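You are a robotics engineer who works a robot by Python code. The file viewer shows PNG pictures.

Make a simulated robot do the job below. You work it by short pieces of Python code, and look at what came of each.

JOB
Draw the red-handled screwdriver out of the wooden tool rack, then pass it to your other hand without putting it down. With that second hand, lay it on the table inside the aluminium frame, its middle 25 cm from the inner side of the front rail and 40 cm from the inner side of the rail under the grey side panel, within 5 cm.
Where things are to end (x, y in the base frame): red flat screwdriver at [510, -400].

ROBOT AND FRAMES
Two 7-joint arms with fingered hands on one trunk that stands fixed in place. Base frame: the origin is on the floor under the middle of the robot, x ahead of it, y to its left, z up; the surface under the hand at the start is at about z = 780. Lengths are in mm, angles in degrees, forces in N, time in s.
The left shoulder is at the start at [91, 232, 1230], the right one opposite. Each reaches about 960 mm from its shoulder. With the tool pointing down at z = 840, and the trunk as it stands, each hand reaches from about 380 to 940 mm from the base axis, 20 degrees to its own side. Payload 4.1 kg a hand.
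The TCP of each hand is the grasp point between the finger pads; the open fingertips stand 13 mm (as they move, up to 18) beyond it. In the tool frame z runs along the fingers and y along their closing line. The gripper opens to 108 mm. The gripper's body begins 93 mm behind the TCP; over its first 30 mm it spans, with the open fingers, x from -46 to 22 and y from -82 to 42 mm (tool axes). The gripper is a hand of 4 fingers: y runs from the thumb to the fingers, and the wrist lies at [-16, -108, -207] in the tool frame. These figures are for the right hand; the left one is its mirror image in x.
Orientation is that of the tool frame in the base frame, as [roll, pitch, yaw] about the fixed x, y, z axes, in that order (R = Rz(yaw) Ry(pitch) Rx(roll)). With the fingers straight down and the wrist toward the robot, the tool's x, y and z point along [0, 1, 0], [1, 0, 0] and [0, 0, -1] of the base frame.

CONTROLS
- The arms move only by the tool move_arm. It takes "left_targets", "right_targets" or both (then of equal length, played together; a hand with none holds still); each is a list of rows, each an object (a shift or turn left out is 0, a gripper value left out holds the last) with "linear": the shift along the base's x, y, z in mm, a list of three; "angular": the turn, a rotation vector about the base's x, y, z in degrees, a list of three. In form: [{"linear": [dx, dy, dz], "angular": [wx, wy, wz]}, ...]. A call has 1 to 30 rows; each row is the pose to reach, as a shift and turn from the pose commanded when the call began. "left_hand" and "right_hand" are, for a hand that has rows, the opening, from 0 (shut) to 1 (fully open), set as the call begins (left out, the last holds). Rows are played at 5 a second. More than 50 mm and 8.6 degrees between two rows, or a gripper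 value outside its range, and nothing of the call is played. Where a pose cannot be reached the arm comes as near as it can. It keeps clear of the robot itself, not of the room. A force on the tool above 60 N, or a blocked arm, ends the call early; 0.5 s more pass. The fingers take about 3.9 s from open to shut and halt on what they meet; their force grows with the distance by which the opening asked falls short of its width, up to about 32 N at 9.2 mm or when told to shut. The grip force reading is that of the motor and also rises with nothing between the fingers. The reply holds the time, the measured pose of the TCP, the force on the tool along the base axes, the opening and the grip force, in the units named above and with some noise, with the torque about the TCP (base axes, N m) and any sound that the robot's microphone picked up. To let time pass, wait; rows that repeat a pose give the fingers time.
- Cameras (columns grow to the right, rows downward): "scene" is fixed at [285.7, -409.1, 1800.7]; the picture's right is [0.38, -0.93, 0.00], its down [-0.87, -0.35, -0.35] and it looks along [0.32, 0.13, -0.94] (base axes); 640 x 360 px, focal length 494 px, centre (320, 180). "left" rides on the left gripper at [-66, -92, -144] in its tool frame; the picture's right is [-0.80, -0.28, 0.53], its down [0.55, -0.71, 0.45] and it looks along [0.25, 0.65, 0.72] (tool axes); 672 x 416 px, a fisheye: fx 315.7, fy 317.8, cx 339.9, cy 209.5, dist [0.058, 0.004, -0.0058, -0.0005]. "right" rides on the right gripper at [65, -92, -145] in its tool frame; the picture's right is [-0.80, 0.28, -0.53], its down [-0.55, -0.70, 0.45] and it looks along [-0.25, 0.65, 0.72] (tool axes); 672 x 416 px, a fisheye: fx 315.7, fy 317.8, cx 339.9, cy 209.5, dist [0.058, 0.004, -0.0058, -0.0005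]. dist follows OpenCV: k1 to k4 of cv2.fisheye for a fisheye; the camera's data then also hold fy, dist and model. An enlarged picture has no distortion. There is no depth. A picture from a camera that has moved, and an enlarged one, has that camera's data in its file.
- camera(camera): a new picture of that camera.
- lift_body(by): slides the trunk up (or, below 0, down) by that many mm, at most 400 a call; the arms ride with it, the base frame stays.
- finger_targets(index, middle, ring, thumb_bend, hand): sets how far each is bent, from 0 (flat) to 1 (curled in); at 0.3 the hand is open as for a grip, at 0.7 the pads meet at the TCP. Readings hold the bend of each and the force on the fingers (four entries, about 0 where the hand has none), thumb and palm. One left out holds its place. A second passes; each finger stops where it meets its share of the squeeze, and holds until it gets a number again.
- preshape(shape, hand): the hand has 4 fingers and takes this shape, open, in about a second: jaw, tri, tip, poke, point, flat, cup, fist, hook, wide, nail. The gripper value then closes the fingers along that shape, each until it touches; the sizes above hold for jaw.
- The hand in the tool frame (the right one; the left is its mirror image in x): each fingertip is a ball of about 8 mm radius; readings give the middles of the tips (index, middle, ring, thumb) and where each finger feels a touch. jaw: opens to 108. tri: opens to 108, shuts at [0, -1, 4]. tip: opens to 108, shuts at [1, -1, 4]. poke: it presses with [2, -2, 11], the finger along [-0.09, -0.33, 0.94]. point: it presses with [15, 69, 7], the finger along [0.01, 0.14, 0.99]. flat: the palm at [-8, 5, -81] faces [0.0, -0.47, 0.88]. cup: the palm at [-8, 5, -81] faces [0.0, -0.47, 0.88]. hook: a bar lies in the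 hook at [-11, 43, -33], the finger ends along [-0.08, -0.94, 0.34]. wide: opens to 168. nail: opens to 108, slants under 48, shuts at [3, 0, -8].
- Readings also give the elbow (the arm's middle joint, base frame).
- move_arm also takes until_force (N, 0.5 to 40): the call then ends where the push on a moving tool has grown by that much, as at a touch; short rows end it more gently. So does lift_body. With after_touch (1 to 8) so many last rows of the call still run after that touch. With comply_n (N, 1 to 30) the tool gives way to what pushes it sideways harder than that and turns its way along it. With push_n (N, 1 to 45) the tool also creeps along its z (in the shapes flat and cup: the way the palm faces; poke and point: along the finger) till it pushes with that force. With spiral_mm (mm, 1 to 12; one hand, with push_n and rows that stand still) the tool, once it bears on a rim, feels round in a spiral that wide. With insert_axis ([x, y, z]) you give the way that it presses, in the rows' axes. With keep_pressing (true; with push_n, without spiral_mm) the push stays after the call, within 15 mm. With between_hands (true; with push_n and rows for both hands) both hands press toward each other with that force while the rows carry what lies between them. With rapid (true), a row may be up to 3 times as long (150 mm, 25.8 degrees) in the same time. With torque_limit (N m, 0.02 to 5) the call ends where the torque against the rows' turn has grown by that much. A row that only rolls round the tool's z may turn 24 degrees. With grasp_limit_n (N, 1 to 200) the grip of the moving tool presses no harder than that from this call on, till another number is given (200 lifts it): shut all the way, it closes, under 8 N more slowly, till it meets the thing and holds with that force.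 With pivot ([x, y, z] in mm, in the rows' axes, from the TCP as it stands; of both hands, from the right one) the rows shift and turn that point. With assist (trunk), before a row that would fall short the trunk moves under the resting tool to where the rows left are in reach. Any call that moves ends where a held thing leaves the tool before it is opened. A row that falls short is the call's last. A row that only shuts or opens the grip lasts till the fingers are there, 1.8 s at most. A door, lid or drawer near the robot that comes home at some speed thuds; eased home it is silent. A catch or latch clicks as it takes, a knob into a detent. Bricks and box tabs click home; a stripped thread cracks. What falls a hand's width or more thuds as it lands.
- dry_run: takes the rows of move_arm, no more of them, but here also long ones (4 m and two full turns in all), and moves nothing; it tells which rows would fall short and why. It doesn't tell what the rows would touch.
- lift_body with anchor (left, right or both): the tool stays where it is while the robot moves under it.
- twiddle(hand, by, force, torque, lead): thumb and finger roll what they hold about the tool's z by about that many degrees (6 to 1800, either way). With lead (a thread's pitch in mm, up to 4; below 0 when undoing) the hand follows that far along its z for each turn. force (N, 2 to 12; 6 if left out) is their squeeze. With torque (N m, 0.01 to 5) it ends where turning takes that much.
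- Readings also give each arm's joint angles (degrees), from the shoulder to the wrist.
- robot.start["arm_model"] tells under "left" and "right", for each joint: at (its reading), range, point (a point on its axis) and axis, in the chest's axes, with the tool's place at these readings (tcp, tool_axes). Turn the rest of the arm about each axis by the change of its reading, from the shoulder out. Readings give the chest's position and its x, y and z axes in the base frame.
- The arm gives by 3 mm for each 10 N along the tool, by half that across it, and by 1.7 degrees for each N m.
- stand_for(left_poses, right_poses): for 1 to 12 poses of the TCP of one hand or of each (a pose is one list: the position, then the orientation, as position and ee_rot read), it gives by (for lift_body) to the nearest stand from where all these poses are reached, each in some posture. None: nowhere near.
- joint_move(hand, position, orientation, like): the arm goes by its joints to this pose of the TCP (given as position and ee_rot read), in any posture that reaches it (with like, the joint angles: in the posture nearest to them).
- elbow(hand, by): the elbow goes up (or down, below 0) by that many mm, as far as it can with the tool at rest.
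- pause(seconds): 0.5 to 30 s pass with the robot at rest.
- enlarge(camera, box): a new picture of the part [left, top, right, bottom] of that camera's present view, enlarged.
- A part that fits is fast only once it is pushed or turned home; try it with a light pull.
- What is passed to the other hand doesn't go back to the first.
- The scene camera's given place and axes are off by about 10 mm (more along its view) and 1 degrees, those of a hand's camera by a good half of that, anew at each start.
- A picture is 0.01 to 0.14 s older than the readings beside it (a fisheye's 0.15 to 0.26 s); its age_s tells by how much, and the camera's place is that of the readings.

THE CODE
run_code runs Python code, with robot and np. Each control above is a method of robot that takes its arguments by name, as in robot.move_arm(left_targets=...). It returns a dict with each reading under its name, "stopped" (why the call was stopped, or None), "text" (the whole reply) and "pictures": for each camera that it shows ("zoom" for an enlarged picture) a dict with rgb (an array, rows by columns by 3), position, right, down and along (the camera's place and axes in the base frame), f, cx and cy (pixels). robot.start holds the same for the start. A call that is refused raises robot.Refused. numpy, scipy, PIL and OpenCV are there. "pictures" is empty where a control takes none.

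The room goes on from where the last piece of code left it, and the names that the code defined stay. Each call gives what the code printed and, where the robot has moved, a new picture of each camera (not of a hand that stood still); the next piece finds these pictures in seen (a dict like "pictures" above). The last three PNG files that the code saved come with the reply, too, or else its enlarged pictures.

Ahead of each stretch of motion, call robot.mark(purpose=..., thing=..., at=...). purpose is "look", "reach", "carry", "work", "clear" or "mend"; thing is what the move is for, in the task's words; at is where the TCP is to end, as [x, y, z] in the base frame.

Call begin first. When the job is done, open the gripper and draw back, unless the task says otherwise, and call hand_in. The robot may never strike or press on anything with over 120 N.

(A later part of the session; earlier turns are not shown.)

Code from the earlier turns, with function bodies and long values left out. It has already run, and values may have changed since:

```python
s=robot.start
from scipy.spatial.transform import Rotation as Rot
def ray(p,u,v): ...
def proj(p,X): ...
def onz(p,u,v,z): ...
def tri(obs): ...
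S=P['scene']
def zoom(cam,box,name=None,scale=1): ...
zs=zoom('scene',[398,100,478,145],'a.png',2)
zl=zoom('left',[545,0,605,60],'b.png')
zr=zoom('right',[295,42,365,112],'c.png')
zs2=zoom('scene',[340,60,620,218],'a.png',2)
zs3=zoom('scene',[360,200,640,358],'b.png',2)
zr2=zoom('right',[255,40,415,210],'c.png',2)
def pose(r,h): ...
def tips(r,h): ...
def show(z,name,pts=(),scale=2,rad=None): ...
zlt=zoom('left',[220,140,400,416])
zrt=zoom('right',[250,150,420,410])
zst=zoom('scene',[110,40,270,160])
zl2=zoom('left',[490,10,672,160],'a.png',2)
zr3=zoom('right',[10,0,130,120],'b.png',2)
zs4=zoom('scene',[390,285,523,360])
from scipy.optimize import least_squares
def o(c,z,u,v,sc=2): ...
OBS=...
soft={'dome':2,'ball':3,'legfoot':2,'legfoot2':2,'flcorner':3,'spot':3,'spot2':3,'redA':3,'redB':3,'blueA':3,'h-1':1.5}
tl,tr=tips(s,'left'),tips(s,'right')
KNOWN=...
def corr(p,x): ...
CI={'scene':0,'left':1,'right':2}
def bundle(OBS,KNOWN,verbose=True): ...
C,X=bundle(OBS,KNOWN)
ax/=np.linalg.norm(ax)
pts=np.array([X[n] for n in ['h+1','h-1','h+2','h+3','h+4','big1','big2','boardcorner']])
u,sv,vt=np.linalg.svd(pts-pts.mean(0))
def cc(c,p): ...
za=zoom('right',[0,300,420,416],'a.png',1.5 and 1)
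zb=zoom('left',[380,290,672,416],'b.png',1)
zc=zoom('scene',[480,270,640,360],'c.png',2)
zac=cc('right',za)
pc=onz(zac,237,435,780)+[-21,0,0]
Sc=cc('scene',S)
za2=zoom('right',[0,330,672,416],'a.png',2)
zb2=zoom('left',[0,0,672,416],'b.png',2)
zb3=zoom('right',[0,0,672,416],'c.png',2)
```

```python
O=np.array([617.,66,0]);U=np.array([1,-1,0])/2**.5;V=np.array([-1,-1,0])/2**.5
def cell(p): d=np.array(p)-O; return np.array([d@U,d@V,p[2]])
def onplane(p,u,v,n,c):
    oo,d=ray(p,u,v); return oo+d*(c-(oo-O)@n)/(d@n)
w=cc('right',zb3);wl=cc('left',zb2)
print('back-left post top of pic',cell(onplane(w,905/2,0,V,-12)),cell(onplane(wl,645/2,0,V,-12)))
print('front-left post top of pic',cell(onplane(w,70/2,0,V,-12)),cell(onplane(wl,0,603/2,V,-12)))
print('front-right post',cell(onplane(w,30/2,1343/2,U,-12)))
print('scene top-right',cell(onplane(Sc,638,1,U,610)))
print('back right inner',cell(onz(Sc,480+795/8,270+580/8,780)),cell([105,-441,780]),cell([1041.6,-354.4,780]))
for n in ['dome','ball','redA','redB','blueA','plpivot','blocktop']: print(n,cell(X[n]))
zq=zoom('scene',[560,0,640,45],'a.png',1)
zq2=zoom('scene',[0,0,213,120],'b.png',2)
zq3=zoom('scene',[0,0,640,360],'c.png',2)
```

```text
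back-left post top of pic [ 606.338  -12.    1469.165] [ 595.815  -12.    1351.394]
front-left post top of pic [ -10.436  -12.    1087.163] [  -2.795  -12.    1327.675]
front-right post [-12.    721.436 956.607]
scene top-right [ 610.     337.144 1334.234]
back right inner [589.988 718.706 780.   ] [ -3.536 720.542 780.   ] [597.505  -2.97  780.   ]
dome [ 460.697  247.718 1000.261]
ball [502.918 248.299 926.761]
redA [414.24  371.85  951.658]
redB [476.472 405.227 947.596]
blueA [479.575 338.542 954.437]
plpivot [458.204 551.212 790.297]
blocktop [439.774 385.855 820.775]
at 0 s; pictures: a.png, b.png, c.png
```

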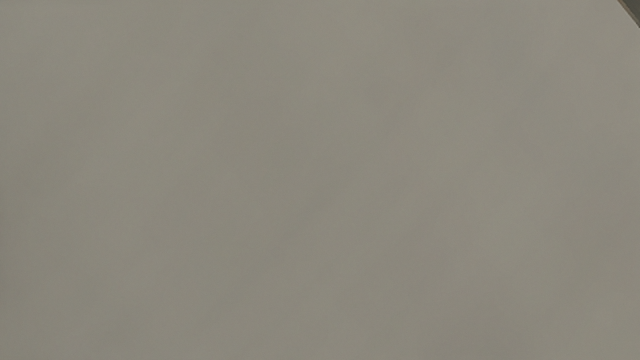

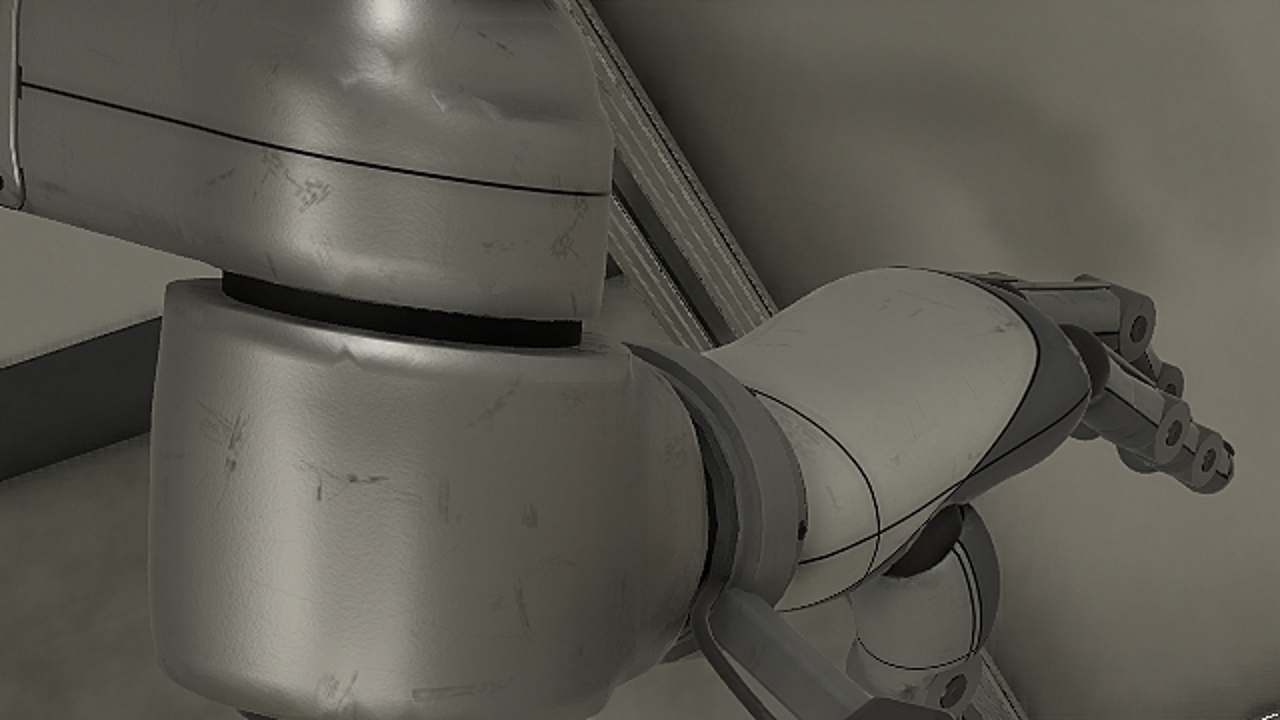

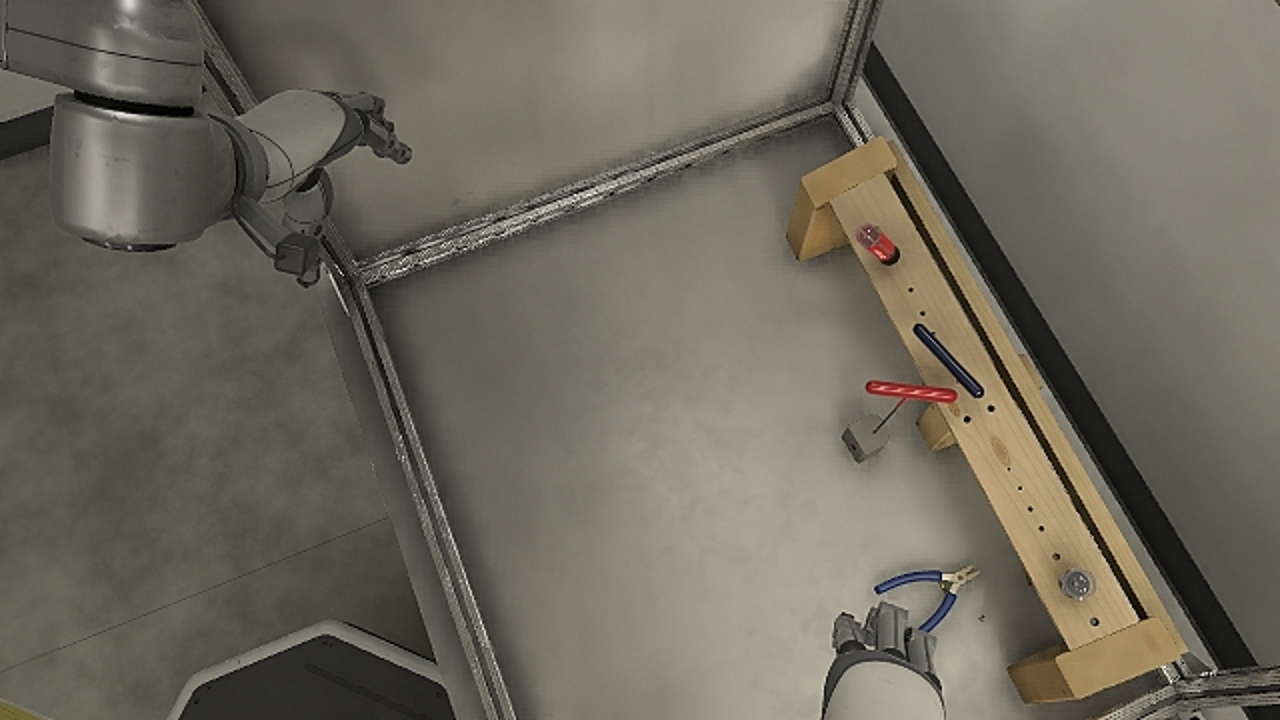

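```python
AM=s['arm_model'];CH=np.array(s['chest position'])
def rotm(a,t):
    K=np.array([[0,-a[2],a[1]],[a[2],0,-a[0]],[-a[1],a[0],0]]);return np.eye(3)+np.sin(t)*K+(1-np.cos(t))*K@K
MD={h:dict(at=np.array(AM[h]['at']),pt=np.array(AM[h]['point']),ax=np.array([np.array(a)/np.linalg.norm(a) for a in AM[h]['axis']]),tcp=np.array(AM[h]['tcp']),R=np.array(AM[h]['tool_axes']).T,lim=np.array(AM[h]['range'])) for h in AM}
def fk(h,q,dz=0,full=False):
    m=MD[h];R=np.eye(3);t=CH+[0,0,dz];pts=[];axs=[]
    for i in range(7):
        pts.append(R@m['pt'][i]+t);axs.append(R@m['ax'][i])
        Ri=rotm(m['ax'][i],np.radians(q[i]-m['at'][i]))
        t=t+R@(m['pt'][i]-Ri@m['pt'][i]);R=R@Ri
    p=R@m['tcp']+t;Rt=R@m['R']
    return (p,Rt,np.array(pts),np.array(axs)) if full else (p,Rt)
def jac(h,q,dz=0):
    p,R,pts,axs=fk(h,q,dz,True)
    return np.vstack([np.cross(axs,p-pts).T/1000,axs.T]),p,R
def ik(h,p,R,q0,dz=0,n=60,W=None):
    q=np.array(q0,float);lim=MD[h]['lim']
    for _ in range(n):
        J,pc,Rc=jac(h,q,dz);e=np.r_[(p-pc)/1000,Rot.from_matrix(R@Rc.T).as_rotvec()]
        if np.linalg.norm(e)<1e-5:break
        dq=J.T@np.linalg.solve(J@J.T+1e-5*np.eye(6),e);dq*=min(1,0.15/np.abs(dq).max())
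        q=np.clip(q+np.degrees(dq),lim[:,0],lim[:,1])
    return q,np.linalg.norm(e[:3])*1000+np.degrees(np.linalg.norm(e[3:]))
def spheres(h,q,dz=0,gap=108):
    p,R,pts,axs=fk(h,q,dz,True);out=[]
    def seg(a,b,r,n,name):
        for t in np.linspace(0,1,n): out.append((*(a+(b-a)*t),r,name))
    ua=(pts[2]-pts[1]);ua/=np.linalg.norm(ua)
    seg(pts[1],pts[1]+ua*290,56,11,0);seg(pts[1]+ua*290,pts[3],56,4,0);seg(pts[3],pts[4],56,4,1);seg(pts[4],pts[5],54,9,1)
    seg(pts[5]-axs[5]*15,pts[5]+axs[5]*15,50,2,2)
    sx=1 if h=='right' else -1
    T=lambda v:p+R@np.array([sx*v[0],v[1],v[2]])
    seg(pts[5],T([-16,-48,-128]),46,4,2);seg(T([-14,-35,-110]),T([-12,10,-85]),38,3,3)
    g=gap/2+8
    for x in (10,-30): seg(T([x,35,-70]),T([x,g,4]),13,5,4)
    seg(T([0,-45,-70]),T([-5,-g-5,-30]),20,3,4);seg(T([-5,-g-5,-30]),T([-5,-g,2]),13,3,4)
    seg(T([65,-92,-145]),T([20,-60,-135]),22,3,5)
    return np.array(out)
POSTS=np.array([(O+U*a+V*b)[:2] for a,b in [(-14,733),(-13,-13),(607,-13),(604,732)]]);print(POSTS)
def clear(h,q,dz=0,gap=108):
    sp=spheres(h,q,dz,gap);c=sp[:,:3];r=sp[:,3]
    dp=np.linalg.norm(c[:,None,:2]-POSTS[None],axis=2).min(1)-r-17
    u=(c-O)@U;v=(c-O)@V
    dt=np.hypot(np.maximum(-65-u,0),np.maximum(c[:,2]-808,0))-r
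    dpan=np.hypot(np.maximum(-13-u,0),v+8)-r
    # torso: rough box
    d=np.maximum(np.abs(c-[10,-3,1000+dz])-[120,150,330],0);dto=np.linalg.norm(d,axis=1)-r;dto[:6]=999
    return dict(post=dp,table=dt,panel=dpan,torso=dto),sp
def cmin(h,q,dz=0,gap=108):
    d,sp=clear(h,q,dz,gap);return {k:(round(v.min()),int(sp[v.argmin(),4])) for k,v in d.items()}
qR0=np.array(s['right_joint angles']);qL0=np.array(s['left_joint angles'])
print(cmin('right',qR0),cmin('left',qL0))
def eul(R): return [float(v) for v in Rot.from_matrix(R).as_euler('xyz',degrees=True)]
def frame_zy(z,y):
    z=np.array(z,float);z/=np.linalg.norm(z);y=np.array(y,float);y=y-z*(y@z);y/=np.linalg.norm(y);return np.array([np.cross(y,z),y,z]).T
G=X['dome']-ax*12
print('left can draw?',robot.stand_for(left_poses=[list(map(float,G))+eul(frame_zy(-ax,U))]))
print('right can draw?',robot.stand_for(right_poses=[list(map(float,G))+eul(frame_zy(-ax,[1,0,0]))]))
d=robot.dry_run(left_targets=[{'linear':[-50,-100,0],'angular':[0,0,-70]}]);print(d)
```

```text
[[  88.791 -442.41 ]
 [ 617.      84.385]
 [1055.406 -354.021]
 [ 526.49  -878.695]]
{'post': (18, 0), 'table': (258, 0), 'panel': (550, 4), 'torso': (189, 0)} {'post': (73, 1), 'table': (311, 4), 'panel': (58, 4), 'torso': (122, 0)}
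left can draw? {'stopped': None, 'text': 'by: None', 'by': None, 'pictures': {}}
right can draw? {'stopped': None, 'text': 'by: 0.0', 'by': 0.0, 'pictures': {}}
{'stopped': None, 'text': 'every row is in reach\nleft fingertips at the last pose, as now bent (base frame): [[521.0, -215.0, 1130.0], [539.0, -209.0, 1130.0], [556.0, -203.0, 1134.0], [494.0, -95.0, 1132.0]]', 'every row is in reach': '', 'left fingertips at the last pose, as now bent (base frame)': [[521.0, -215.0, 1130.0], [539.0, -209.0, 1130.0], [556.0, -203.0, 1134.0], [494.0, -95.0, 1132.0]], 'pictures': {}}
at 0 s; pictures: scene
```

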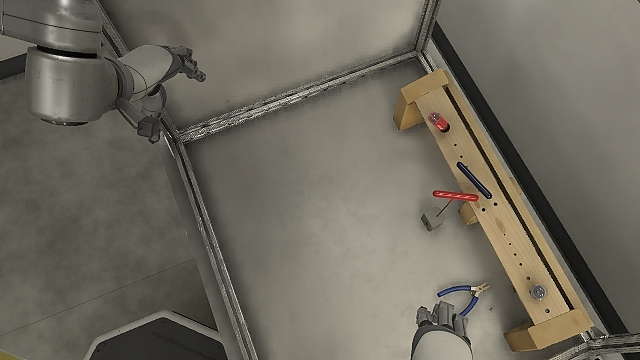

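```python
import time
def fkb(h,Q,dz=0):
    m=MD[h];N=len(Q);R=np.tile(np.eye(3),(N,1,1));t=np.tile(CH+[0,0,dz],(N,1));pts=[];axs=[]
    for i in range(7):
        pts.append(R@m['pt'][i]+t);axs.append(R@m['ax'][i]);a=m['ax'][i]
        K=np.array([[0,-a[2],a[1]],[a[2],0,-a[0]],[-a[1],a[0],0]]);th=np.radians(Q[:,i]-m['at'][i])[:,None,None]
        Ri=np.eye(3)+np.sin(th)*K+(1-np.cos(th))*(K@K)
        t=t+np.einsum('nij,nj->ni',R,m['pt'][i]-Ri@m['pt'][i]);R=R@Ri
    return R@m['tcp']+t,R@m['R'],pts,axs
def handsph(h,gap=108):
    L=[];g=gap/2+8
    def seg(a,b,r,n,k):
        for t in np.linspace(0,1,n): L.append((*(np.array(a)+(np.array(b)-np.array(a))*t),r,k))
    seg([-16,-108,-207],[-16,-55,-137],46,4,2);seg([-14,-35,-110],[-12,10,-85],38,3,3)
    for x in (10,-32): seg([x,35,-70],[x,g,4],14,5,4)
    seg([0,-45,-70],[-5,-g-5,-30],20,3,4);seg([-5,-g-5,-30],[-5,-g,2],13,3,4);seg([65,-92,-150],[20,-70,-150],22,3,5)
    L=np.array(L)
    if h=='left':L[:,0]*=-1
    return L
HS={h:handsph(h) for h in MD}
def sphb(h,Q,dz=0,hs=None):
    p,R,pts,axs=fkb(h,Q,dz);c=[];r=[];k=[]
    def seg(a,b,rr,n,kk):
        for t in np.linspace(0,1,n): c.append(a+(b-a)*t);r.append(rr);k.append(kk)
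    ua=pts[2]-pts[1];ua/=np.linalg.norm(ua,axis=1)[:,None]
    seg(pts[1],pts[1]+ua*320,56,12,0);seg(pts[1]+ua*320,pts[3],56,3,0);seg(pts[3],pts[4],56,4,1);seg(pts[4],pts[5],56,9,1);seg(pts[5]-axs[5]*25,pts[5]+axs[5]*25,52,2,2)
    hs=HS[h] if hs is None else hs
    c=np.concatenate([np.stack(c,1),p[:,None]+np.einsum('nij,mj->nmi',R,hs[:,:3])],1)
    return c,np.r_[r,hs[:,3]],np.r_[k,hs[:,4]],p,R,pts
def clearb(h,Q,dz=0,hs=None):
    c,r,k,p,R,pts=sphb(h,Q,dz,hs)
    dp=np.linalg.norm(c[:,:,None,:2]-POSTS,axis=3).min(2)-r-17
    u=(c-O)@U;v=(c-O)@V
    def sd2(a,b): return np.hypot(np.maximum(a,0),np.maximum(b,0))+np.minimum(np.maximum(a,b),0)
    dt=sd2(-65-u,c[...,2]-808)-r
    dpan=sd2(-13-u,v+8)-r
    d=np.abs(c-[0,-3,950+dz])-[90,110,330];dto=np.linalg.norm(np.maximum(d,0),axis=2)+np.minimum(d.max(2),0)-r-40;dto[:,:8]=999
    ds=(np.linalg.norm(c[:,30:,None]-c[:,None,:12:2],axis=3)-r[30:,None]-56).min(2);ds=np.concatenate([np.full((len(Q),30),999),ds],1)
    return dict(post=dp,table=dt,panel=dpan,torso=dto,own=ds),k,p,R,pts
def report(h,Q,dz=0,step=1,hs=None):
    d,k,p,R,pts=clearb(h,Q,dz,hs)
    for i in range(0,len(Q),step): print(i,Q[i].round().astype(int),'tcp',p[i].round().astype(int),'el',pts[3][i].round().astype(int),'wr',pts[5][i].round().astype(int),{n:(int(v[i].min()),int(k[v[i].argmin()])) for n,v in d.items()})
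Rg=frame_zy(-ax,[1,0.2,0]);Ppre=G+ax*70
def interp(W,n): return np.concatenate([np.linspace(W[i],W[i+1],n,endpoint=False) for i in range(len(W)-1)]+[W[-1:]])
def plan(W0,dz,n=14,mp=45,iters=60):
    lim=MD['right']['lim'];K=len(W0)
    def res(x):
        W=np.vstack([qR0,x.reshape(-1,7)]);Q=interp(W,n);d,k,p,R,pts=clearb('right',Q,dz)
        mpp=np.full(d['post'].shape,float(mp));mpp[:n,:15]=np.minimum(mp,17+4*np.arange(n))[:,None]
        f=lambda a:np.sqrt((np.maximum(a,0)**2).sum(1)+1e-9)
        return np.r_[f(mpp-d['post']),f(45-d['table']),f(25-d['torso']),f(30-d['own']),np.diff(W,axis=0).ravel()*np.tile([.12,.12,.1,.1,.06,.06,.06],K),(p[-1]-Ppre)*1.0,(R[-1][:,2]+ax)*200,(R[-1][:,1]-Rg[:,1])*8]
    f=least_squares(res,np.ravel(W0),bounds=(np.tile(lim[:,0]+4,K),np.tile(lim[:,1]-3,K)),max_nfev=iters)
    return np.vstack([qR0,f.x.reshape(-1,7)]),f.cost
plans={}
for dz in (0,120):
    qg,e=ik('right',Ppre,Rg,[50,30,30,70,60,-60,0],dz);print(qg,e)
    t=time.time()
    W,c=plan(np.array([[-61,55,40,140,80,-100,28],[-61,15,15,140,80,-70,28],[-10,10,10,135,80,-40,20],qg]),dz,iters=40)
    print(dz,c,time.time()-t);plans[dz]=W;report('right',interp(W,6),dz)
```

```text
wr [-238 -564 1100] {'post': (136, 0), 'table': (115, 4), 'panel': (590, 0), 'torso': (21, 0), 'own': (256, 2)}
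8 [-62   3  68 128 109 -65  10] tcp [  38 -535  902] el [-278 -228 1017] wr [-166 -553 1016] {'post': (67, 4), 'table': (47, 4), 'panel': (590, 0), 'torso': (19, 0), 'own': (229, 5)}
9 [-62   2  53 131 121 -68 -19] tcp [ 106 -409  876] el [-273 -222 1009] wr [ -94 -509  946] {'post': (-13, 3), 'table': (37, 4), 'panel': (590, 0), 'torso': (17, 0), 'own': (185, 5)}
10 [-62   2  37 134 134 -71 -49] tcp [ 150 -289  895] el [-268 -215 1002] wr [ -30 -438  898] {'post': (1, 2), 'table': (23, 2), 'panel': (545, 4), 'torso': (15, 0), 'own': (162, 5)}
11 [-62   1  22 138 147 -74 -78] tcp [ 174 -192  955] el [-263 -206  997] wr [  21 -352  879] {'post': (37, 2), 'table': (30, 2), 'panel': (475, 4), 'torso': (13, 0), 'own': (158, 5)}
12 [ -62    1    7  141  160  -76 -108] tcp [ 177 -134 1043] el [-260 -195  993] wr [  57 -263  889] {'post': (94, 2), 'table': (71, 1), 'panel': (459, 4), 'torso': (-2, 5), 'own': (107, 4)}
13 [-54   1  11 141 159 -75 -79] tcp [ 186 -142 1054] el [-227 -214  951] wr [  99 -287  891] {'post': (68, 2), 'table': (38, 2), 'panel': (448, 4), 'torso': (12, 0), 'own': (107, 4)}
14 [-45   2  16 141 158 -74 -51] tcp [ 196 -156 1070] el [-189 -231  914] wr [ 142 -308  901] {'post': (56, 2), 'table': (25, 2), 'panel': (428, 4), 'torso': (16, 0), 'own': (114, 5)}
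15 [-37   2  20 141 157 -73 -23] tcp [ 210 -176 1093] el [-145 -246  883] wr [ 184 -328  917] {'post': (54, 1), 'table': (41, 2), 'panel': (411, 4), 'torso': (23, 0), 'own': (118, 5)}
16 [-29   2  25 141 156 -72   5] tcp [ 227 -199 1121] el [ -96 -259  858] wr [ 223 -345  939] {'post': (45, 1), 'table': (43, 1), 'panel': (399, 4), 'torso': (31, 0), 'own': (103, 4)}
17 [-21   3  29 141 154 -71  34] tcp [ 249 -223 1155] el [ -44 -270  839] wr [ 259 -361  966] {'post': (39, 1), 'table': (32, 1), 'panel': (391, 4), 'torso': (38, 0), 'own': (86, 4)}
18 [-12   3  34 141 153 -70  62] tcp [ 272 -245 1192] el [  10 -279  828] wr [ 290 -375  998] {'post': (37, 1), 'table': (16, 1), 'panel': (389, 4), 'torso': (42, 0), 'own': (92, 4)}
19 [  6  16  11 133 145 -66  43] tcp [ 335 -142 1200] el [ 141 -348  844] wr [ 414 -296 1042] {'post': (34, 0), 'table': (-19, 0), 'panel': (278, 4), 'torso': (93, 0), 'own': (160, 4)}
20 [ 24  28 -11 125 137 -61  24] tcp [ 369  -30 1165] el [ 259 -401  910] wr [ 489 -213 1081] {'post': (54, 0), 'table': (46, 0), 'panel': (181, 3), 'torso': (147, 0), 'own': (231, 4)}
21 [ 42  40 -33 117 130 -56   6] tcp [ 416   24 1077] el [ 344 -440 1014] wr [ 541 -173 1100] {'post': (72, 0), 'table': (149, 0), 'panel': (114, 4), 'torso': (197, 0), 'own': (258, 5)}
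22 [ 60  52 -55 110 122 -52 -13] tcp [516 -26 991] el [ 381 -471 1136] wr [ 594 -202 1124] {'post': (49, 4), 'table': (150, 4), 'panel': (61, 4), 'torso': (227, 0), 'own': (269, 5)}
23 [ 78  65 -78 102 114 -47 -32] tcp [ 648 -185  980] el [ 367 -500 1253] wr [ 637 -299 1184] {'post': (66, 0), 'table': (155, 4), 'panel': (79, 4), 'torso': (236, 0), 'own': (280, 5)}
24 [  96   77 -100   94  106  -43  -51] tcp [ 732 -414 1065] el [ 309 -528 1342] wr [ 635 -442 1276] {'post': (39, 0), 'table': (219, 4), 'panel': (182, 4), 'torso': (233, 0), 'own': (300, 2)}
[ 27.804  26.843  -3.355  97.301  11.413 -67.96   -9.648] 1.9762798746652915e-06
120 14620.572239476194 2.6575045585632324
0 [-29  70  63 142  88 -91  28] tcp [ 343 -517 1244] el [ -30 -602 1242] wr [ 234 -533 1451] {'post': (18, 0), 'table': (377, 0), 'panel': (548, 4), 'torso': (243, 0), 'own': (189, 5)}
1 [-34  59  69 127  98 -82  32] tcp [ 330 -582 1234] el [ -82 -571 1198] wr [ 182 -656 1401] {'post': (47, 0), 'table': (334, 0), 'panel': (585, 0), 'torso': (221, 0), 'own': (253, 2)}
2 [-40  49  75 112 107 -72  36] tcp [ 276 -678 1226] el [-137 -527 1166] wr [  75 -748 1323] {'post': (79, 0), 'table': (305, 0), 'panel': (586, 0), 'torso': (191, 0), 'own': (276, 2)}
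3 [-45  38  81  97 117 -62  41] tcp [ 155 -785 1207] el [-188 -471 1146] wr [ -77 -784 1234] {'post': (107, 0), 'table': (304, 0), 'panel': (588, 0), 'torso': (154, 0), 'own': (295, 2)}
4 [-51  28  86  82 127 -53  45] tcp [ -45 -860 1173] el [-233 -406 1139] wr [-250 -748 1153] {'post': (127, 0), 'table': (269, 2), 'panel': (589, 0), 'torso': (115, 0), 'own': (311, 2)}
5 [-56  18  92  67 136 -43  49] tcp [-308 -844 1131] el [-268 -332 1143] wr [-413 -638 1092] {'post': (136, 0), 'table': (236, 3), 'panel': (589, 0), 'torso': (75, 0), 'own': (323, 2)}
6 [-62   7  98  52 146 -33  53] tcp [-576 -696 1095] el [-289 -254 1157] wr [-536 -469 1058] {'post': (136, 0), 'table': (302, 4), 'panel': (590, 0), 'torso': (36, 0), 'own': (330, 2)}
7 [-62   6  83  67 144 -39  28] tcp [-377 -743 1027] el [-284 -251 1148] wr [-456 -522 1031] {'post': (136, 0), 'table': (157, 4), 'panel': (590, 0), 'torso': (32, 0), 'own': (321, 2)}
8 [-62   5  67  82 141 -45   3] tcp [-177 -695  946] el [-279 -244 1138] wr [-350 -543  988] {'post': (136, 0), 'table': (77, 4), 'panel': (590, 0), 'torso': (28, 0), 'own': (308, 2)}
9 [-62   4  51  96 139 -50 -22] tcp [ -10 -571  891] el [-273 -236 1129] wr [-233 -522  946] {'post': (104, 4), 'table': (36, 4), 'panel': (590, 0), 'torso': (24, 0), 'own': (279, 5)}
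10 [-62   3  36 111 137 -56 -47] tcp [ 108 -407  888] el [-268 -225 1121] wr [-117 -460  923] {'post': (-10, 3), 'table': (46, 4), 'panel': (590, 0), 'torso': (21, 0), 'own': (238, 5)}
11 [-61   2  20 126 135 -62 -73] tcp [ 177 -242  941] el [-263 -213 1115] wr [ -18 -371  935] {'post': (46, 2), 'table': (80, 2), 'panel': (499, 4), 'torso': (17, 0), 'own': (209, 5)}
12 [-61   1   5 141 132 -68 -98] tcp [ 198 -104 1047] el [-258 -199 1110] wr [  52 -276  986] {'post': (89, 2), 'table': (133, 2), 'panel': (408, 4), 'torso': (4, 5), 'own': (191, 3)}
13 [-53   3   5 139 126 -40 -67] tcp [ 297 -169 1019] el [-223 -224 1066] wr [ 101 -290  976] {'post': (73, 2), 'table': (102, 2), 'panel': (369, 4), 'torso': (20, 0), 'own': (198, 5)}
14 [-44   5   6 138 120 -12 -36] tcp [ 380 -264 1018] el [-181 -248 1028] wr [ 154 -304  975] {'post': (72, 1), 'table': (91, 2), 'panel': (384, 4), 'torso': (29, 0), 'own': (215, 5)}
15 [-35   6   6 136 113  16  -5] tcp [ 426 -377 1044] el [-132 -270  996] wr [ 209 -315  983] {'post': (65, 1), 'table': (98, 2), 'panel': (408, 4), 'torso': (43, 0), 'own': (225, 2)}
16 [-26   8   6 135 107  44  25] tcp [ 414 -484 1083] el [ -77 -289  973] wr [ 264 -325  999] {'post': (58, 1), 'table': (116, 2), 'panel': (475, 2), 'torso': (55, 0), 'own': (230, 2)}
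17 [-17  10   7 133 100  73  56] tcp [ 351 -549 1108] el [ -19 -306  957] wr [ 317 -332 1026] {'post': (51, 1), 'table': (119, 1), 'panel': (442, 2), 'torso': (66, 0), 'own': (207, 5)}
18 [ -8  11   7 132  94 101  87] tcp [ 277 -551 1096] el [  43 -320  951] wr [ 368 -338 1061] {'post': (47, 1), 'table': (102, 0), 'panel': (411, 2), 'torso': (76, 0), 'own': (185, 5)}
19 [ -2  12   6 126  76  73  75] tcp [ 387 -528 1218] el [  85 -325  952] wr [ 409 -353 1064] {'post': (44, 0), 'table': (91, 0), 'panel': (395, 1), 'torso': (79, 0), 'own': (210, 5)}
20 [  4  13   5 120  58  45  62] tcp [ 509 -439 1289] el [ 127 -328  956] wr [ 447 -363 1076] {'post': (47, 0), 'table': (92, 0), 'panel': (374, 2), 'torso': (83, 0), 'own': (243, 5)}
21 [ 10  14   4 113  40  18  50] tcp [ 631 -342 1275] el [ 169 -330  965] wr [ 482 -368 1096] {'post': (59, 0), 'table': (101, 0), 'panel': (244, 4), 'torso': (86, 0), 'own': (266, 2)}
22 [ 16  15   3 107  22 -10  38] tcp [ 728 -298 1193] el [ 209 -331  979] wr [ 515 -367 1123] {'post': (71, 0), 'table': (114, 0), 'panel': (170, 4), 'torso': (93, 0), 'own': (270, 2)}
23 [ 22  15   1 101   4 -38  25] tcp [ 771 -332 1099] el [ 248 -331  996] wr [ 545 -358 1155] {'post': (89, 0), 'table': (131, 0), 'panel': (135, 4), 'torso': (101, 0), 'own': (272, 2)}
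24 [ 28  16   0  94 -14 -65  13] tcp [ 747 -414 1050] el [ 285 -329 1017] wr [ 573 -343 1190] {'post': (102, 0), 'table': (152, 0), 'panel': (198, 4), 'torso': (111, 0), 'own': (274, 2)}
at 0 s; pictures: none, as the robot has not moved
```

```python
for zz in (1480,1530,1580,1630):
    pp=[proj(Sc,O+U*-12+V*v+[0,0,zz]) for v in range(0,740,20)];print(zz,'front top rail would be seen:',any(0<a<640 and 0<b<360 for a,b in pp))
DZ=100
def sweep(h,p,R,q0,dz):
    q,e=ik(h,p,R,q0,dz,n=200);out=[];lim=MD[h]['lim']
    if e>0.1: return np.zeros((0,7))
    for sg in (1,-1):
        qq=q.copy();prev=None;L=[]
        for _ in range(40):
            n=np.linalg.svd(jac(h,qq,dz)[0])[2][-1]
            if prev is None:n=n*sg
            elif n@prev<0:n=-n
            prev=n;qq,e=ik(h,p,R,qq+n*8,dz)
            if e>0.1 or (qq<=lim[:,0]+.01).any() or (qq>=lim[:,1]-.01).any():break
            L.append(qq.copy())
        out=L[::-1]+[q] if sg==1 else out+L
    return np.array(out)
def down(phi,tilt=0):
    y=np.array([np.cos(np.radians(phi)),np.sin(np.radians(phi)),0]);z=np.array([0,0,-1.])*np.cos(np.radians(tilt))+y*np.sin(np.radians(tilt));return frame_zy(z,y)
Rp=down(-55);Pp=np.array([510,-400,796])-Rp[:,0]*42
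Qp=sweep('left',Pp,Rp,qL0,0);print('place');report('left',Qp,0,4)
def hov(H,psi,e,rr,rl):
    psi,e=np.radians([psi,e]);d=np.array([np.cos(e)*np.cos(psi),np.cos(e)*np.sin(psi),-np.sin(e)])
    RR=frame_zy(d,[0,0,1]);up=RR[:,1]
    RL=np.array([d,np.cross(-up,d),-up]).T
    return np.array(H)-39*d,rotm(d,np.radians(rr))@RR,np.array(H,float),rotm(d,np.radians(rl))@RL
for par in [([570,-300,1040],35,30,0,0),([590,-300,1060],25,35,-20,20),([590,-300,1060],25,35,-20,-20)]:
    pr,RR,pl,RL=hov(*par);print(par,RR[:,1],RL[:,2])
    report('right',sweep('right',pr,RR,[10,20,0,120,0,-40,0],DZ),DZ,5)
    print(' left');report('left',sweep('left',pl,RL,qL0,DZ),DZ,5)
```

```text
n: True
1630 front top rail would be seen: False
place
([570, -300, 1040], 35, 30, 0, 0) [0.41  0.287 0.866] [-0.41  -0.287 -0.866]
0 [  38  -15   90  106 -117  114   98] tcp [ 542 -319 1060] el [ 295 -147 1003] wr [ 360 -466 1069] {'post': (131, 0), 'table': (122, 1), 'panel': (283, 4), 'torso': (30, 0), 'own': (176, 5)}
5 [  20  -10   64  105 -103   95  106] tcp [ 542 -319 1060] el [ 213 -193  951] wr [ 360 -466 1069] {'post': (130, 0), 'table': (85, 1), 'panel': (283, 4), 'torso': (5, 0), 'own': (189, 5)}
10 [  5   2  41 104 -90  73 108] tcp [ 542 -319 1060] el [ 130 -274  928] wr [ 360 -466 1069] {'post': (83, 1), 'table': (65, 1), 'panel': (283, 4), 'torso': (39, 0), 'own': (212, 5)}
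15 [ -5  19  20 104 -74  51 104] tcp [ 542 -319 1059] el [  66 -375  947] wr [ 360 -466 1069] {'post': (-18, 1), 'table': (82, 1), 'panel': (283, 4), 'torso': (106, 0), 'own': (240, 5)}
20 [-10  35   4 106 -51  32  91] tcp [ 542 -319 1059] el [  36 -461  994] wr [ 360 -466 1069] {'post': (-44, 1), 'table': (115, 1), 'panel': (283, 4), 'torso': (162, 0), 'own': (244, 2)}
25 [-11  46  -7 110 -25  21  69] tcp [ 542 -319 1059] el [  30 -511 1037] wr [ 360 -467 1069] {'post': (-8, 1), 'table': (148, 1), 'panel': (283, 4), 'torso': (196, 0), 'own': (246, 2)}
30 [-12  53 -13 116   3  15  43] tcp [ 542 -319 1060] el [  30 -541 1070] wr [ 360 -467 1069] {'post': (-7, 0), 'table': (177, 1), 'panel': (283, 4), 'torso': (214, 0), 'own': (248, 2)}
35 [-12  59 -16 122  32  13  17] tcp [ 542 -319 1060] el [  35 -563 1101] wr [ 360 -467 1069] {'post': (-13, 0), 'table': (183, 4), 'panel': (283, 4), 'torso': (228, 0), 'own': (250, 2)}
40 [-10  67 -19 125  62  16  -7] tcp [ 542 -319 1060] el [  49 -589 1147] wr [ 360 -467 1069] {'post': (-23, 0), 'table': (183, 4), 'panel': (283, 4), 'torso': (244, 0), 'own': (252, 2)}
45 [  1  82 -37 127  81  31 -20] tcp [ 542 -319 1060] el [  97 -616 1232] wr [ 360 -467 1069] {'post': (-54, 0), 'table': (183, 4), 'panel': (283, 4), 'torso': (260, 0), 'own': (251, 2)}
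50 [ 22  89 -66 128  87  45 -22] tcp [ 542 -319 1060] el [ 145 -617 1291] wr [ 360 -467 1069] {'post': (-60, 0), 'table': (183, 4), 'panel': (283, 4), 'torso': (261, 0), 'own': (249, 2)}
55 [ 47  91 -96 128  89  54 -23] tcp [ 542 -319 1060] el [ 184 -609 1328] wr [ 360 -467 1069] {'post': (-34, 0), 'table': (183, 4), 'panel': (283, 4), 'torso': (257, 0), 'own': (248, 2)}
60 [  71   88 -125  128   91   64  -23] tcp [ 542 -319 1060] el [ 228 -591 1361] wr [ 360 -467 1069] {'post': (-5, 0), 'table': (183, 4), 'panel': (283, 4), 'torso': (251, 0), 'own': (250, 2)}
 left
([590, -300, 1060], 25, 35, -20, 20) [0.344 0.538 0.77 ] [-0.633  0.082 -0.77 ]
0 [  37  -14   81  111 -121  113   89] tcp [ 561 -314 1082] el [ 296 -157 1002] wr [ 379 -456 1122] {'post': (131, 0), 'table': (137, 0), 'panel': (258, 4), 'torso': (32, 0), 'own': (177, 5)}
5 [  20   -5   56  109 -108   94   99] tcp [ 561 -314 1082] el [ 218 -222  950] wr [ 379 -456 1122] {'post': (130, 0), 'table': (87, 0), 'panel': (258, 4), 'torso': (21, 0), 'own': (189, 5)}
10 [  6  10  35 108 -95  71 104] tcp [ 561 -314 1082] el [ 140 -320  937] wr [ 379 -456 1122] {'post': (57, 1), 'table': (72, 0), 'panel': (258, 4), 'torso': (69, 0), 'own': (215, 5)}
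15 [ -2  28  16 107 -80  47 103] tcp [ 561 -314 1082] el [  84 -431  973] wr [ 379 -456 1122] {'post': (-60, 0), 'table': (109, 0), 'panel': (258, 4), 'torso': (142, 0), 'own': (235, 2)}
20 [ -6  46   0 109 -59  26  91] tcp [ 561 -314 1082] el [  63 -514 1037] wr [ 379 -456 1122] {'post': (-24, 0), 'table': (165, 1), 'panel': (258, 4), 'torso': (196, 0), 'own': (236, 2)}
25 [ -7  55 -10 113 -33  15  68] tcp [ 561 -314 1082] el [  61 -553 1083] wr [ 379 -456 1122] {'post': (-27, 0), 'table': (197, 1), 'panel': (258, 4), 'torso': (222, 0), 'own': (237, 2)}
30 [ -7  60 -15 118  -5   8  42] tcp [ 561 -314 1082] el [  62 -569 1109] wr [ 379 -456 1122] {'post': (-29, 0), 'table': (213, 4), 'panel': (258, 4), 'torso': (232, 0), 'own': (239, 2)}
35 [ -7  63 -16 124  24   4  15] tcp [ 561 -314 1082] el [  62 -578 1124] wr [ 379 -456 1122] {'post': (-29, 0), 'table': (213, 4), 'panel': (258, 4), 'torso': (237, 0), 'own': (241, 2)}
40 [ -8  64 -13 128  53   0 -12] tcp [ 561 -314 1082] el [  60 -581 1130] wr [ 379 -456 1122] {'post': (-28, 0), 'table': (213, 4), 'panel': (258, 4), 'torso': (239, 0), 'own': (243, 2)}
45 [ -9  58  -4 130  78 -11 -36] tcp [ 561 -314 1082] el [  53 -563 1099] wr [ 379 -456 1122] {'post': (-23, 0), 'table': (213, 4), 'panel': (258, 4), 'torso': (226, 0), 'own': (244, 2)}
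50 [ -6  35  11 130  80 -38 -46] tcp [ 561 -314 1082] el [  59 -468  997] wr [ 379 -456 1122] {'post': (-49, 1), 'table': (133, 0), 'panel': (258, 4), 'torso': (165, 0), 'own': (243, 2)}
55 [  2  13  27 131  76 -65 -52] tcp [ 561 -314 1082] el [ 113 -341  938] wr [ 379 -456 1122] {'post': (30, 0), 'table': (74, 0), 'panel': (258, 4), 'torso': (84, 0), 'own': (232, 5)}
60 [ 16  -5  45 131  71 -91 -59] tcp [ 561 -314 1082] el [ 198 -225  943] wr [ 379 -456 1122] {'post': (130, 0), 'table': (81, 0), 'panel': (258, 4), 'torso': (18, 0), 'own': (202, 5)}
65 [  35  -15   68  131   63 -112  -67] tcp [ 561 -314 1082] el [ 289 -148  999] wr [ 379 -456 1122] {'post': (131, 0), 'table': (135, 0), 'panel': (258, 4), 'torso': (23, 0), 'own': (186, 5)}
 left
([590, -300, 1060], 25, 35, -20, -20) [0.344 0.538 0.77 ] [-0.344 -0.538 -0.77 ]
0 [  37  -14   81  111 -121  113   89] tcp [ 561 -314 1082] el [ 296 -157 1002] wr [ 379 -456 1122] {'post': (131, 0), 'table': (137, 0), 'panel': (258, 4), 'torso': (32, 0), 'own': (177, 5)}
5 [  20   -5   56  109 -108   94   99] tcp [ 561 -314 1082] el [ 218 -222  950] wr [ 379 -456 1122] {'post': (130, 0), 'table': (87, 0), 'panel': (258, 4), 'torso': (21, 0), 'own': (189, 5)}
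10 [  6  10  35 108 -95  71 104] tcp [ 561 -314 1082] el [ 140 -320  937] wr [ 379 -456 1122] {'post': (57, 1), 'table': (72, 0), 'panel': (258, 4), 'torso': (69, 0), 'own': (215, 5)}
15 [ -2  28  16 107 -80  47 103] tcp [ 561 -314 1082] el [  84 -431  973] wr [ 379 -456 1122] {'post': (-60, 0), 'table': (109, 0), 'panel': (258, 4), 'torso': (142, 0), 'own': (235, 2)}
20 [ -6  46   0 109 -59  26  91] tcp [ 561 -314 1082] el [  63 -514 1037] wr [ 379 -456 1122] {'post': (-24, 0), 'table': (165, 1), 'panel': (258, 4), 'torso': (196, 0), 'own': (236, 2)}
25 [ -7  55 -10 113 -33  15  68] tcp [ 561 -314 1082] el [  61 -553 1083] wr [ 379 -456 1122] {'post': (-27, 0), 'table': (197, 1), 'panel': (258, 4), 'torso': (222, 0), 'own': (237, 2)}
30 [ -7  60 -15 118  -5   8  42] tcp [ 561 -314 1082] el [  62 -569 1109] wr [ 379 -456 1122] {'post': (-29, 0), 'table': (213, 4), 'panel': (258, 4), 'torso': (232, 0), 'own': (239, 2)}
35 [ -7  63 -16 124  24   4  15] tcp [ 561 -314 1082] el [  62 -578 1124] wr [ 379 -456 1122] {'post': (-29, 0), 'table': (213, 4), 'panel': (258, 4), 'torso': (237, 0), 'own': (241, 2)}
40 [ -8  64 -13 128  53   0 -12] tcp [ 561 -314 1082] el [  60 -581 1130] wr [ 379 -456 1122] {'post': (-28, 0), 'table': (213, 4), 'panel': (258, 4), 'torso': (239, 0), 'own': (243, 2)}
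45 [ -9  58  -4 130  78 -11 -36] tcp [ 561 -314 1082] el [  53 -563 1099] wr [ 379 -456 1122] {'post': (-23, 0), 'table': (213, 4), 'panel': (258, 4), 'torso': (226, 0), 'own': (244, 2)}
50 [ -6  35  11 130  80 -38 -46] tcp [ 561 -314 1082] el [  59 -468  997] wr [ 379 -456 1122] {'post': (-49, 1), 'table': (133, 0), 'panel': (258, 4), 'torso': (165, 0), 'own': (243, 2)}
55 [  2  13  27 131  76 -65 -52] tcp [ 561 -314 1082] el [ 113 -341  938] wr [ 379 -456 1122] {'post': (30, 0), 'table': (74, 0), 'panel': (258, 4), 'torso': (84, 0), 'own': (232, 5)}
60 [ 16  -5  45 131  71 -91 -59] tcp [ 561 -314 1082] el [ 198 -225  943] wr [ 379 -456 1122] {'post': (130, 0), 'table': (81, 0), 'panel': (258, 4), 'torso': (18, 0), 'own': (202, 5)}
65 [  35  -15   68  131   63 -112  -67] tcp [ 561 -314 1082] el [ 289 -148  999] wr [ 379 -456 1122] {'post': (131, 0), 'table': (135, 0), 'panel': (258, 4), 'torso': (23, 0), 'own': (186, 5)}
 left
at 0 s; pictures: none, as the robot has not moved
```

```python
def ik2(h,p,R,q0,dz=0,w=0.002):
    lim=MD[h]['lim'];q0=np.clip(np.array(q0,float),lim[:,0]+1,lim[:,1]-1)
    def res(q):
        pc,Rc=fk(h,q,dz);return np.r_[p-pc,Rot.from_matrix(R@Rc.T).as_rotvec()*200,(q-q0)*w]
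    f=least_squares(res,q0,bounds=(lim[:,0],lim[:,1]));return f.x,np.linalg.norm(f.fun[:6])
for phi,tilt in [(-55,0),(-55,15),(-75,15),(-30,15)]:
    Rp=down(phi,tilt);Pp=np.array([510,-400,796])-Rp[:,0]*42
    for dz in (-50,0,100):
        q,e=ik2('left',Pp,Rp,qL0,dz);print(phi,tilt,dz,q.round(),round(e,1))
    print(robot.stand_for(left_poses=[list(map(float,Pp))+eul(Rp)])['by'])
for j4 in (2,20,40,60,100,140):
    q=qL0.copy();q[3]=j4;_,_,pts,_=fk('left',q,0,True);print(j4,np.linalg.norm(pts[5]-pts[1]).round())
for zz in (1480,1530,1580,1630):
    pp=[proj(Sc,O+U*-12+V*v+[0,0,zz]) for v in range(0,740,20)];print(zz,'front top rail would be seen:',any(0<a<640 and 0<b<360 for a,b in pp))
```

```text
-55 0 -50 [  83.  -20.  -74.   40. -121.   48. -153.] 0.0
-55 0 0 [  81.  -23.  -81.   33. -116.   41. -154.] 2.3
-55 0 100 [  64.  -23.  -76.   31. -134.   32. -157.] 29.5
None
-55 15 -50 [  85.  -14.  -84.   58. -140.   39. -122.] 0.0
-55 15 0 [  81.  -17.  -88.   52. -143.   34. -122.] 0.0
-55 15 100 [  59.  -23.  -73.   35. -157.   25. -144.] 4.7
-200.0
-75 15 -50 [  78.   -9.  -81.   54. -110.   26. -172.] 0.0
-75 15 0 [  84.  -13. -103.   48.  -90.   11. -172.] 1.4
-75 15 100 [  74.  -20. -114.   34.  -90.    3. -172.] 17.3
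-200.0
-30 15 -50 [  82.  -23.  -76.   50. -156.   60. -105.] 4.1
-30 15 0 [  73.  -23.  -76.   49. -164.   56. -106.] 14.6
-30 15 100 [  67.  -23.  -85.   42. -164.   42. -102.] 43.6
None
2 716.0
20 705.0
40 673.0
60 620.0
100 461.0
140 249.0
1480 front top rail would be seen: True
1530 front top rail would be seen: True
1580 front top rail would be seen: True
1630 front top rail would be seen: False
at 0 s; pictures: scene
```

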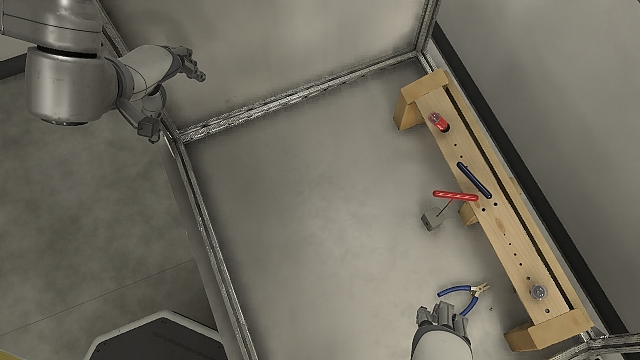

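```python
t=time.time()
for off in (0,20):
  for tilt in (10,20,30):
    row=[]
    for phi in (-45,-60,-75,-90):
        Rp=down(phi,tilt);Pp=np.array([510-.56*off,-400+.83*off,796])-Rp[:,0]*42
        row.append(robot.stand_for(left_poses=[list(map(float,Pp))+eul(Rp)])['by'])
    print(off,tilt,row)
print(time.time()-t)
pL,RL0=pose(s,'left')
def rel(p0,R0,p,R): return {'linear':[float(v) for v in p-p0],'angular':[float(v) for v in Rot.from_matrix(R@R0.T).as_rotvec(degrees=True)]}
for phi,tilt in [(-55,0),(-55,15),(-60,25),(-70,20)]:
    Rp=down(phi,tilt);Pp=np.array([510,-400,796])-Rp[:,0]*42
    print(phi,tilt,robot.dry_run(left_targets=[rel(pL,RL0,Pp,Rp)])['text'])
```

```text
0 10 [None, -200.0, -200.0, -200.0]
0 20 [-200.0, -200.0, -200.0, -200.0]
0 30 [-200.0, -200.0, -200.0, -300.0]
20 10 [-200.0, -200.0, -200.0, -200.0]
20 20 [-200.0, -200.0, -200.0, -200.0]
20 30 [-200.0, -100.0, -100.0, -200.0]
1.3666439056396484
-55 0 left hand would fall short: row 1 (row 1: the arm would meet the robot's body; short by 63.0 mm and 7.0 degrees; no clear posture reaches the last pose from here; it does with the tool turned by [-25.0, -17.0, 0.0] degrees about the base axes; with assist the robot looks for a place from which the rows are in reach)
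left fingertips at the last pose, as now bent (base frame): [[501.0, -479.0, 793.0], [517.0, -469.0, 793.0], [532.0, -458.0, 797.0], [444.0, -369.0, 794.0]]
-55 15 left hand would fall short: row 1 (row 1: the arm would meet the robot's body; short by 20.0 mm and 2.0 degrees; the last pose is in reach with the trunk moved by -50.0 mm; with assist the robot looks for a place from which the rows are in reach)
left fingertips at the last pose, as now bent (base frame): [[500.0, -478.0, 809.0], [517.0, -468.0, 809.0], [531.0, -456.0, 813.0], [446.0, -372.0, 779.0]]
-60 25 every row is in reach
left fingertips at the last pose, as now bent (base frame): [[492.0, -474.0, 819.0], [509.0, -465.0, 819.0], [524.0, -455.0, 823.0], [450.0, -370.0, 769.0]]
-70 20 every row is in reach
left fingertips at the last pose, as now bent (base frame): [[480.0, -472.0, 814.0], [498.0, -466.0, 814.0], [515.0, -459.0, 818.0], [456.0, -358.0, 774.0]]
at 0 s; pictures: scene
```

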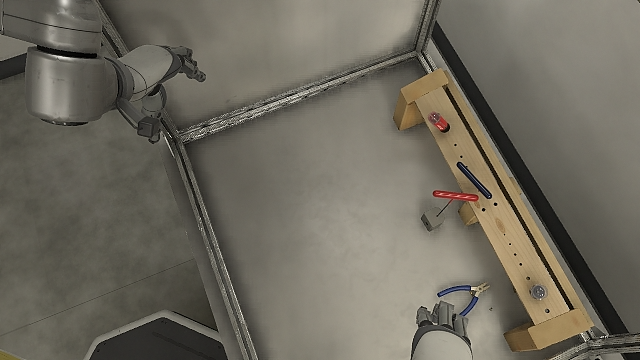

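```python
def sphb(h,Q,dz=0,hs=None):
    p,R,pts,axs=fkb(h,Q,dz);c=[];r=[];k=[]
    def seg(a,b,rr,n,kk):
        for t in np.linspace(0,1,n): c.append(a+(b-a)*t);r.append(rr);k.append(kk)
    ua=pts[2]-pts[1];ua/=np.linalg.norm(ua,axis=1)[:,None]
    fe=pts[4]+axs[4]*((pts[5]-pts[4])*axs[4]).sum(1)[:,None]
    seg(pts[1],pts[1]+ua*320,56,12,0);seg(pts[1]+ua*320,pts[3],56,3,0);seg(pts[3],pts[4],56,4,1);seg(pts[4],fe,54,9,1);seg((fe+pts[5])/2,pts[5]+(pts[5]-fe)*.15,52,2,2)
    hs=HS[h] if hs is None else hs
    c=np.concatenate([np.stack(c,1),p[:,None]+np.einsum('nij,mj->nmi',R,hs[:,:3])],1)
    return c,np.r_[r,hs[:,3]],np.r_[k,hs[:,4]],p,R,pts
def armarm(qr,ql,dz,skip=True,gr=24,gl=60):
    a,ra,ka,*_=sphb('right',np.atleast_2d(qr),dz,handsph('right',gr));b,rb,kb,*_=sphb('left',np.atleast_2d(ql),dz,handsph('left',gl))
    D=np.linalg.norm(a[:,:,None]-b[:,None],axis=3)-ra[:,None]-rb[None]
    if skip:D[:,(ka==4)[:,None]&((kb==4)|(kb==3))[None]]=999
    return D.reshape(len(D),-1).min(1)
Rg=frame_zy(-ax,[1,-.3,0])
qRout,e=ik2('right',G+ax*130,Rg,[28,16,0,94,-14,-65,13],DZ);print(qRout.round(),e)
Rp=down(-62,20);Pp=np.array([510,-400,796])-Rp[:,0]*42
qLp,e=ik2('left',Pp,Rp,qL0,-30);print(qLp.round(),e)
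wj=np.array([.12,.12,.1,.1,.07,.07,.07])
def hres(x,wroll):
    qr,ql=x[:7],x[7:];dr,k,pr,RR,ptr=clearb('right',qr[None],DZ);dl,k,pl,RL,ptl=clearb('left',ql[None],DZ)
    pr,RR,pl,RL=pr[0],RR[0],pl[0],RL[0];sw=ptr[5][0]-ptr[1][0];m=lambda a:max(a,0)
    tip=pr+RR[:,2]*200
    return np.r_[(RR[:,2]-RL[:,0])*600,(pl+8*RL[:,2]-pr-42*RR[:,2])*3,(qr-qRout)*wj,(ql-qL0)*wj*.7,(ql-qLp)*wj,
      m(480-np.linalg.norm(sw)),m(-17-np.degrees(np.arctan2(sw[1],sw[0])))*5,m(90-cell(tip)[1]),m(70-dl['panel'].min()),m(70-dr['panel'].min()),m(50-armarm(qr,ql,DZ)[0]),m(-3-ql[1])*3,m(60-ql[3])*2,m(25-ql[5]),m(qr[5]+25),m(-100-qr[5]),wroll*(RR[:,1]@RL[:,1]),m(1000-tip[2])]
lo=np.r_[MD['right']['lim'][:,0],MD['left']['lim'][:,0]]+15;hi=np.r_[MD['right']['lim'][:,1],MD['left']['lim'][:,1]]-15
HO={}
for wroll in (0,15):
    f=least_squares(hres,np.clip(np.r_[qRout,(qL0+qLp)/2],lo+1,hi-1),bounds=(lo,hi),args=(wroll,),max_nfev=300);HO[wroll]=f.x
    print(wroll,f.cost);report('right',f.x[None,:7],DZ);report('left',f.x[None,7:],DZ);print(fk('right',f.x[:7],DZ)[1].T,'\n',fk('left',f.x[7:],DZ)[1].T,armarm(f.x[:7],f.x[7:],DZ))
```

```text
[ 32.  15.   0. 103. -15. -78.  12.] 2.2787884620056495e-05
[  83.  -11.  -88.   60. -147.   30. -120.] 0.0001773363975412764
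0 61.862800335542936
0 [  27   16   13  114   61 -100   54] tcp [ 614 -191 1098] el [ 284 -334  997] wr [ 544 -382 1215] {'post': (102, 0), 'table': (133, 0), 'panel': (127, 4), 'torso': (110, 0), 'own': (270, 2)}
0 [  85   22  -75  102 -149   85  -55] tcp [ 603 -152 1084] el [ 474  243 1299] wr [ 437  -84 1233] {'post': (55, 1), 'table': (247, 4), 'panel': (69, 1), 'torso': (180, 0), 'own': (257, 2)}
[[ 0.21   0.52   0.828]
 [ 0.96   0.05  -0.275]
 [-0.185  0.853 -0.489]] 
 [[-0.185  0.853 -0.489]
 [ 0.935  0.305  0.18 ]
 [ 0.303 -0.424 -0.854]] [71.762]
15 71.26942671822039
0 [  27   23    5   83   85 -100   80] tcp [ 613 -183  982] el [ 283 -373 1012] wr [ 623 -406 1054] {'post': (81, 0), 'table': (90, 4), 'panel': (136, 4), 'torso': (133, 0), 'own': (309, 2)}
0 [  90    2  -87   76 -142  100  -71] tcp [ 598 -145  993] el [ 453  110 1288] wr [ 437 -197 1155] {'post': (77, 1), 'table': (150, 4), 'panel': (89, 4), 'torso': (140, 0), 'own': (290, 2)}
[[ 0.867  0.249  0.432]
 [ 0.386  0.214 -0.897]
 [-0.316  0.945  0.089]] 
 [[-0.316  0.945  0.09 ]
 [ 0.907  0.273  0.321]
 [ 0.279  0.182 -0.943]] [49.991]
at 0 s; pictures: none, as the robot has not moved
```

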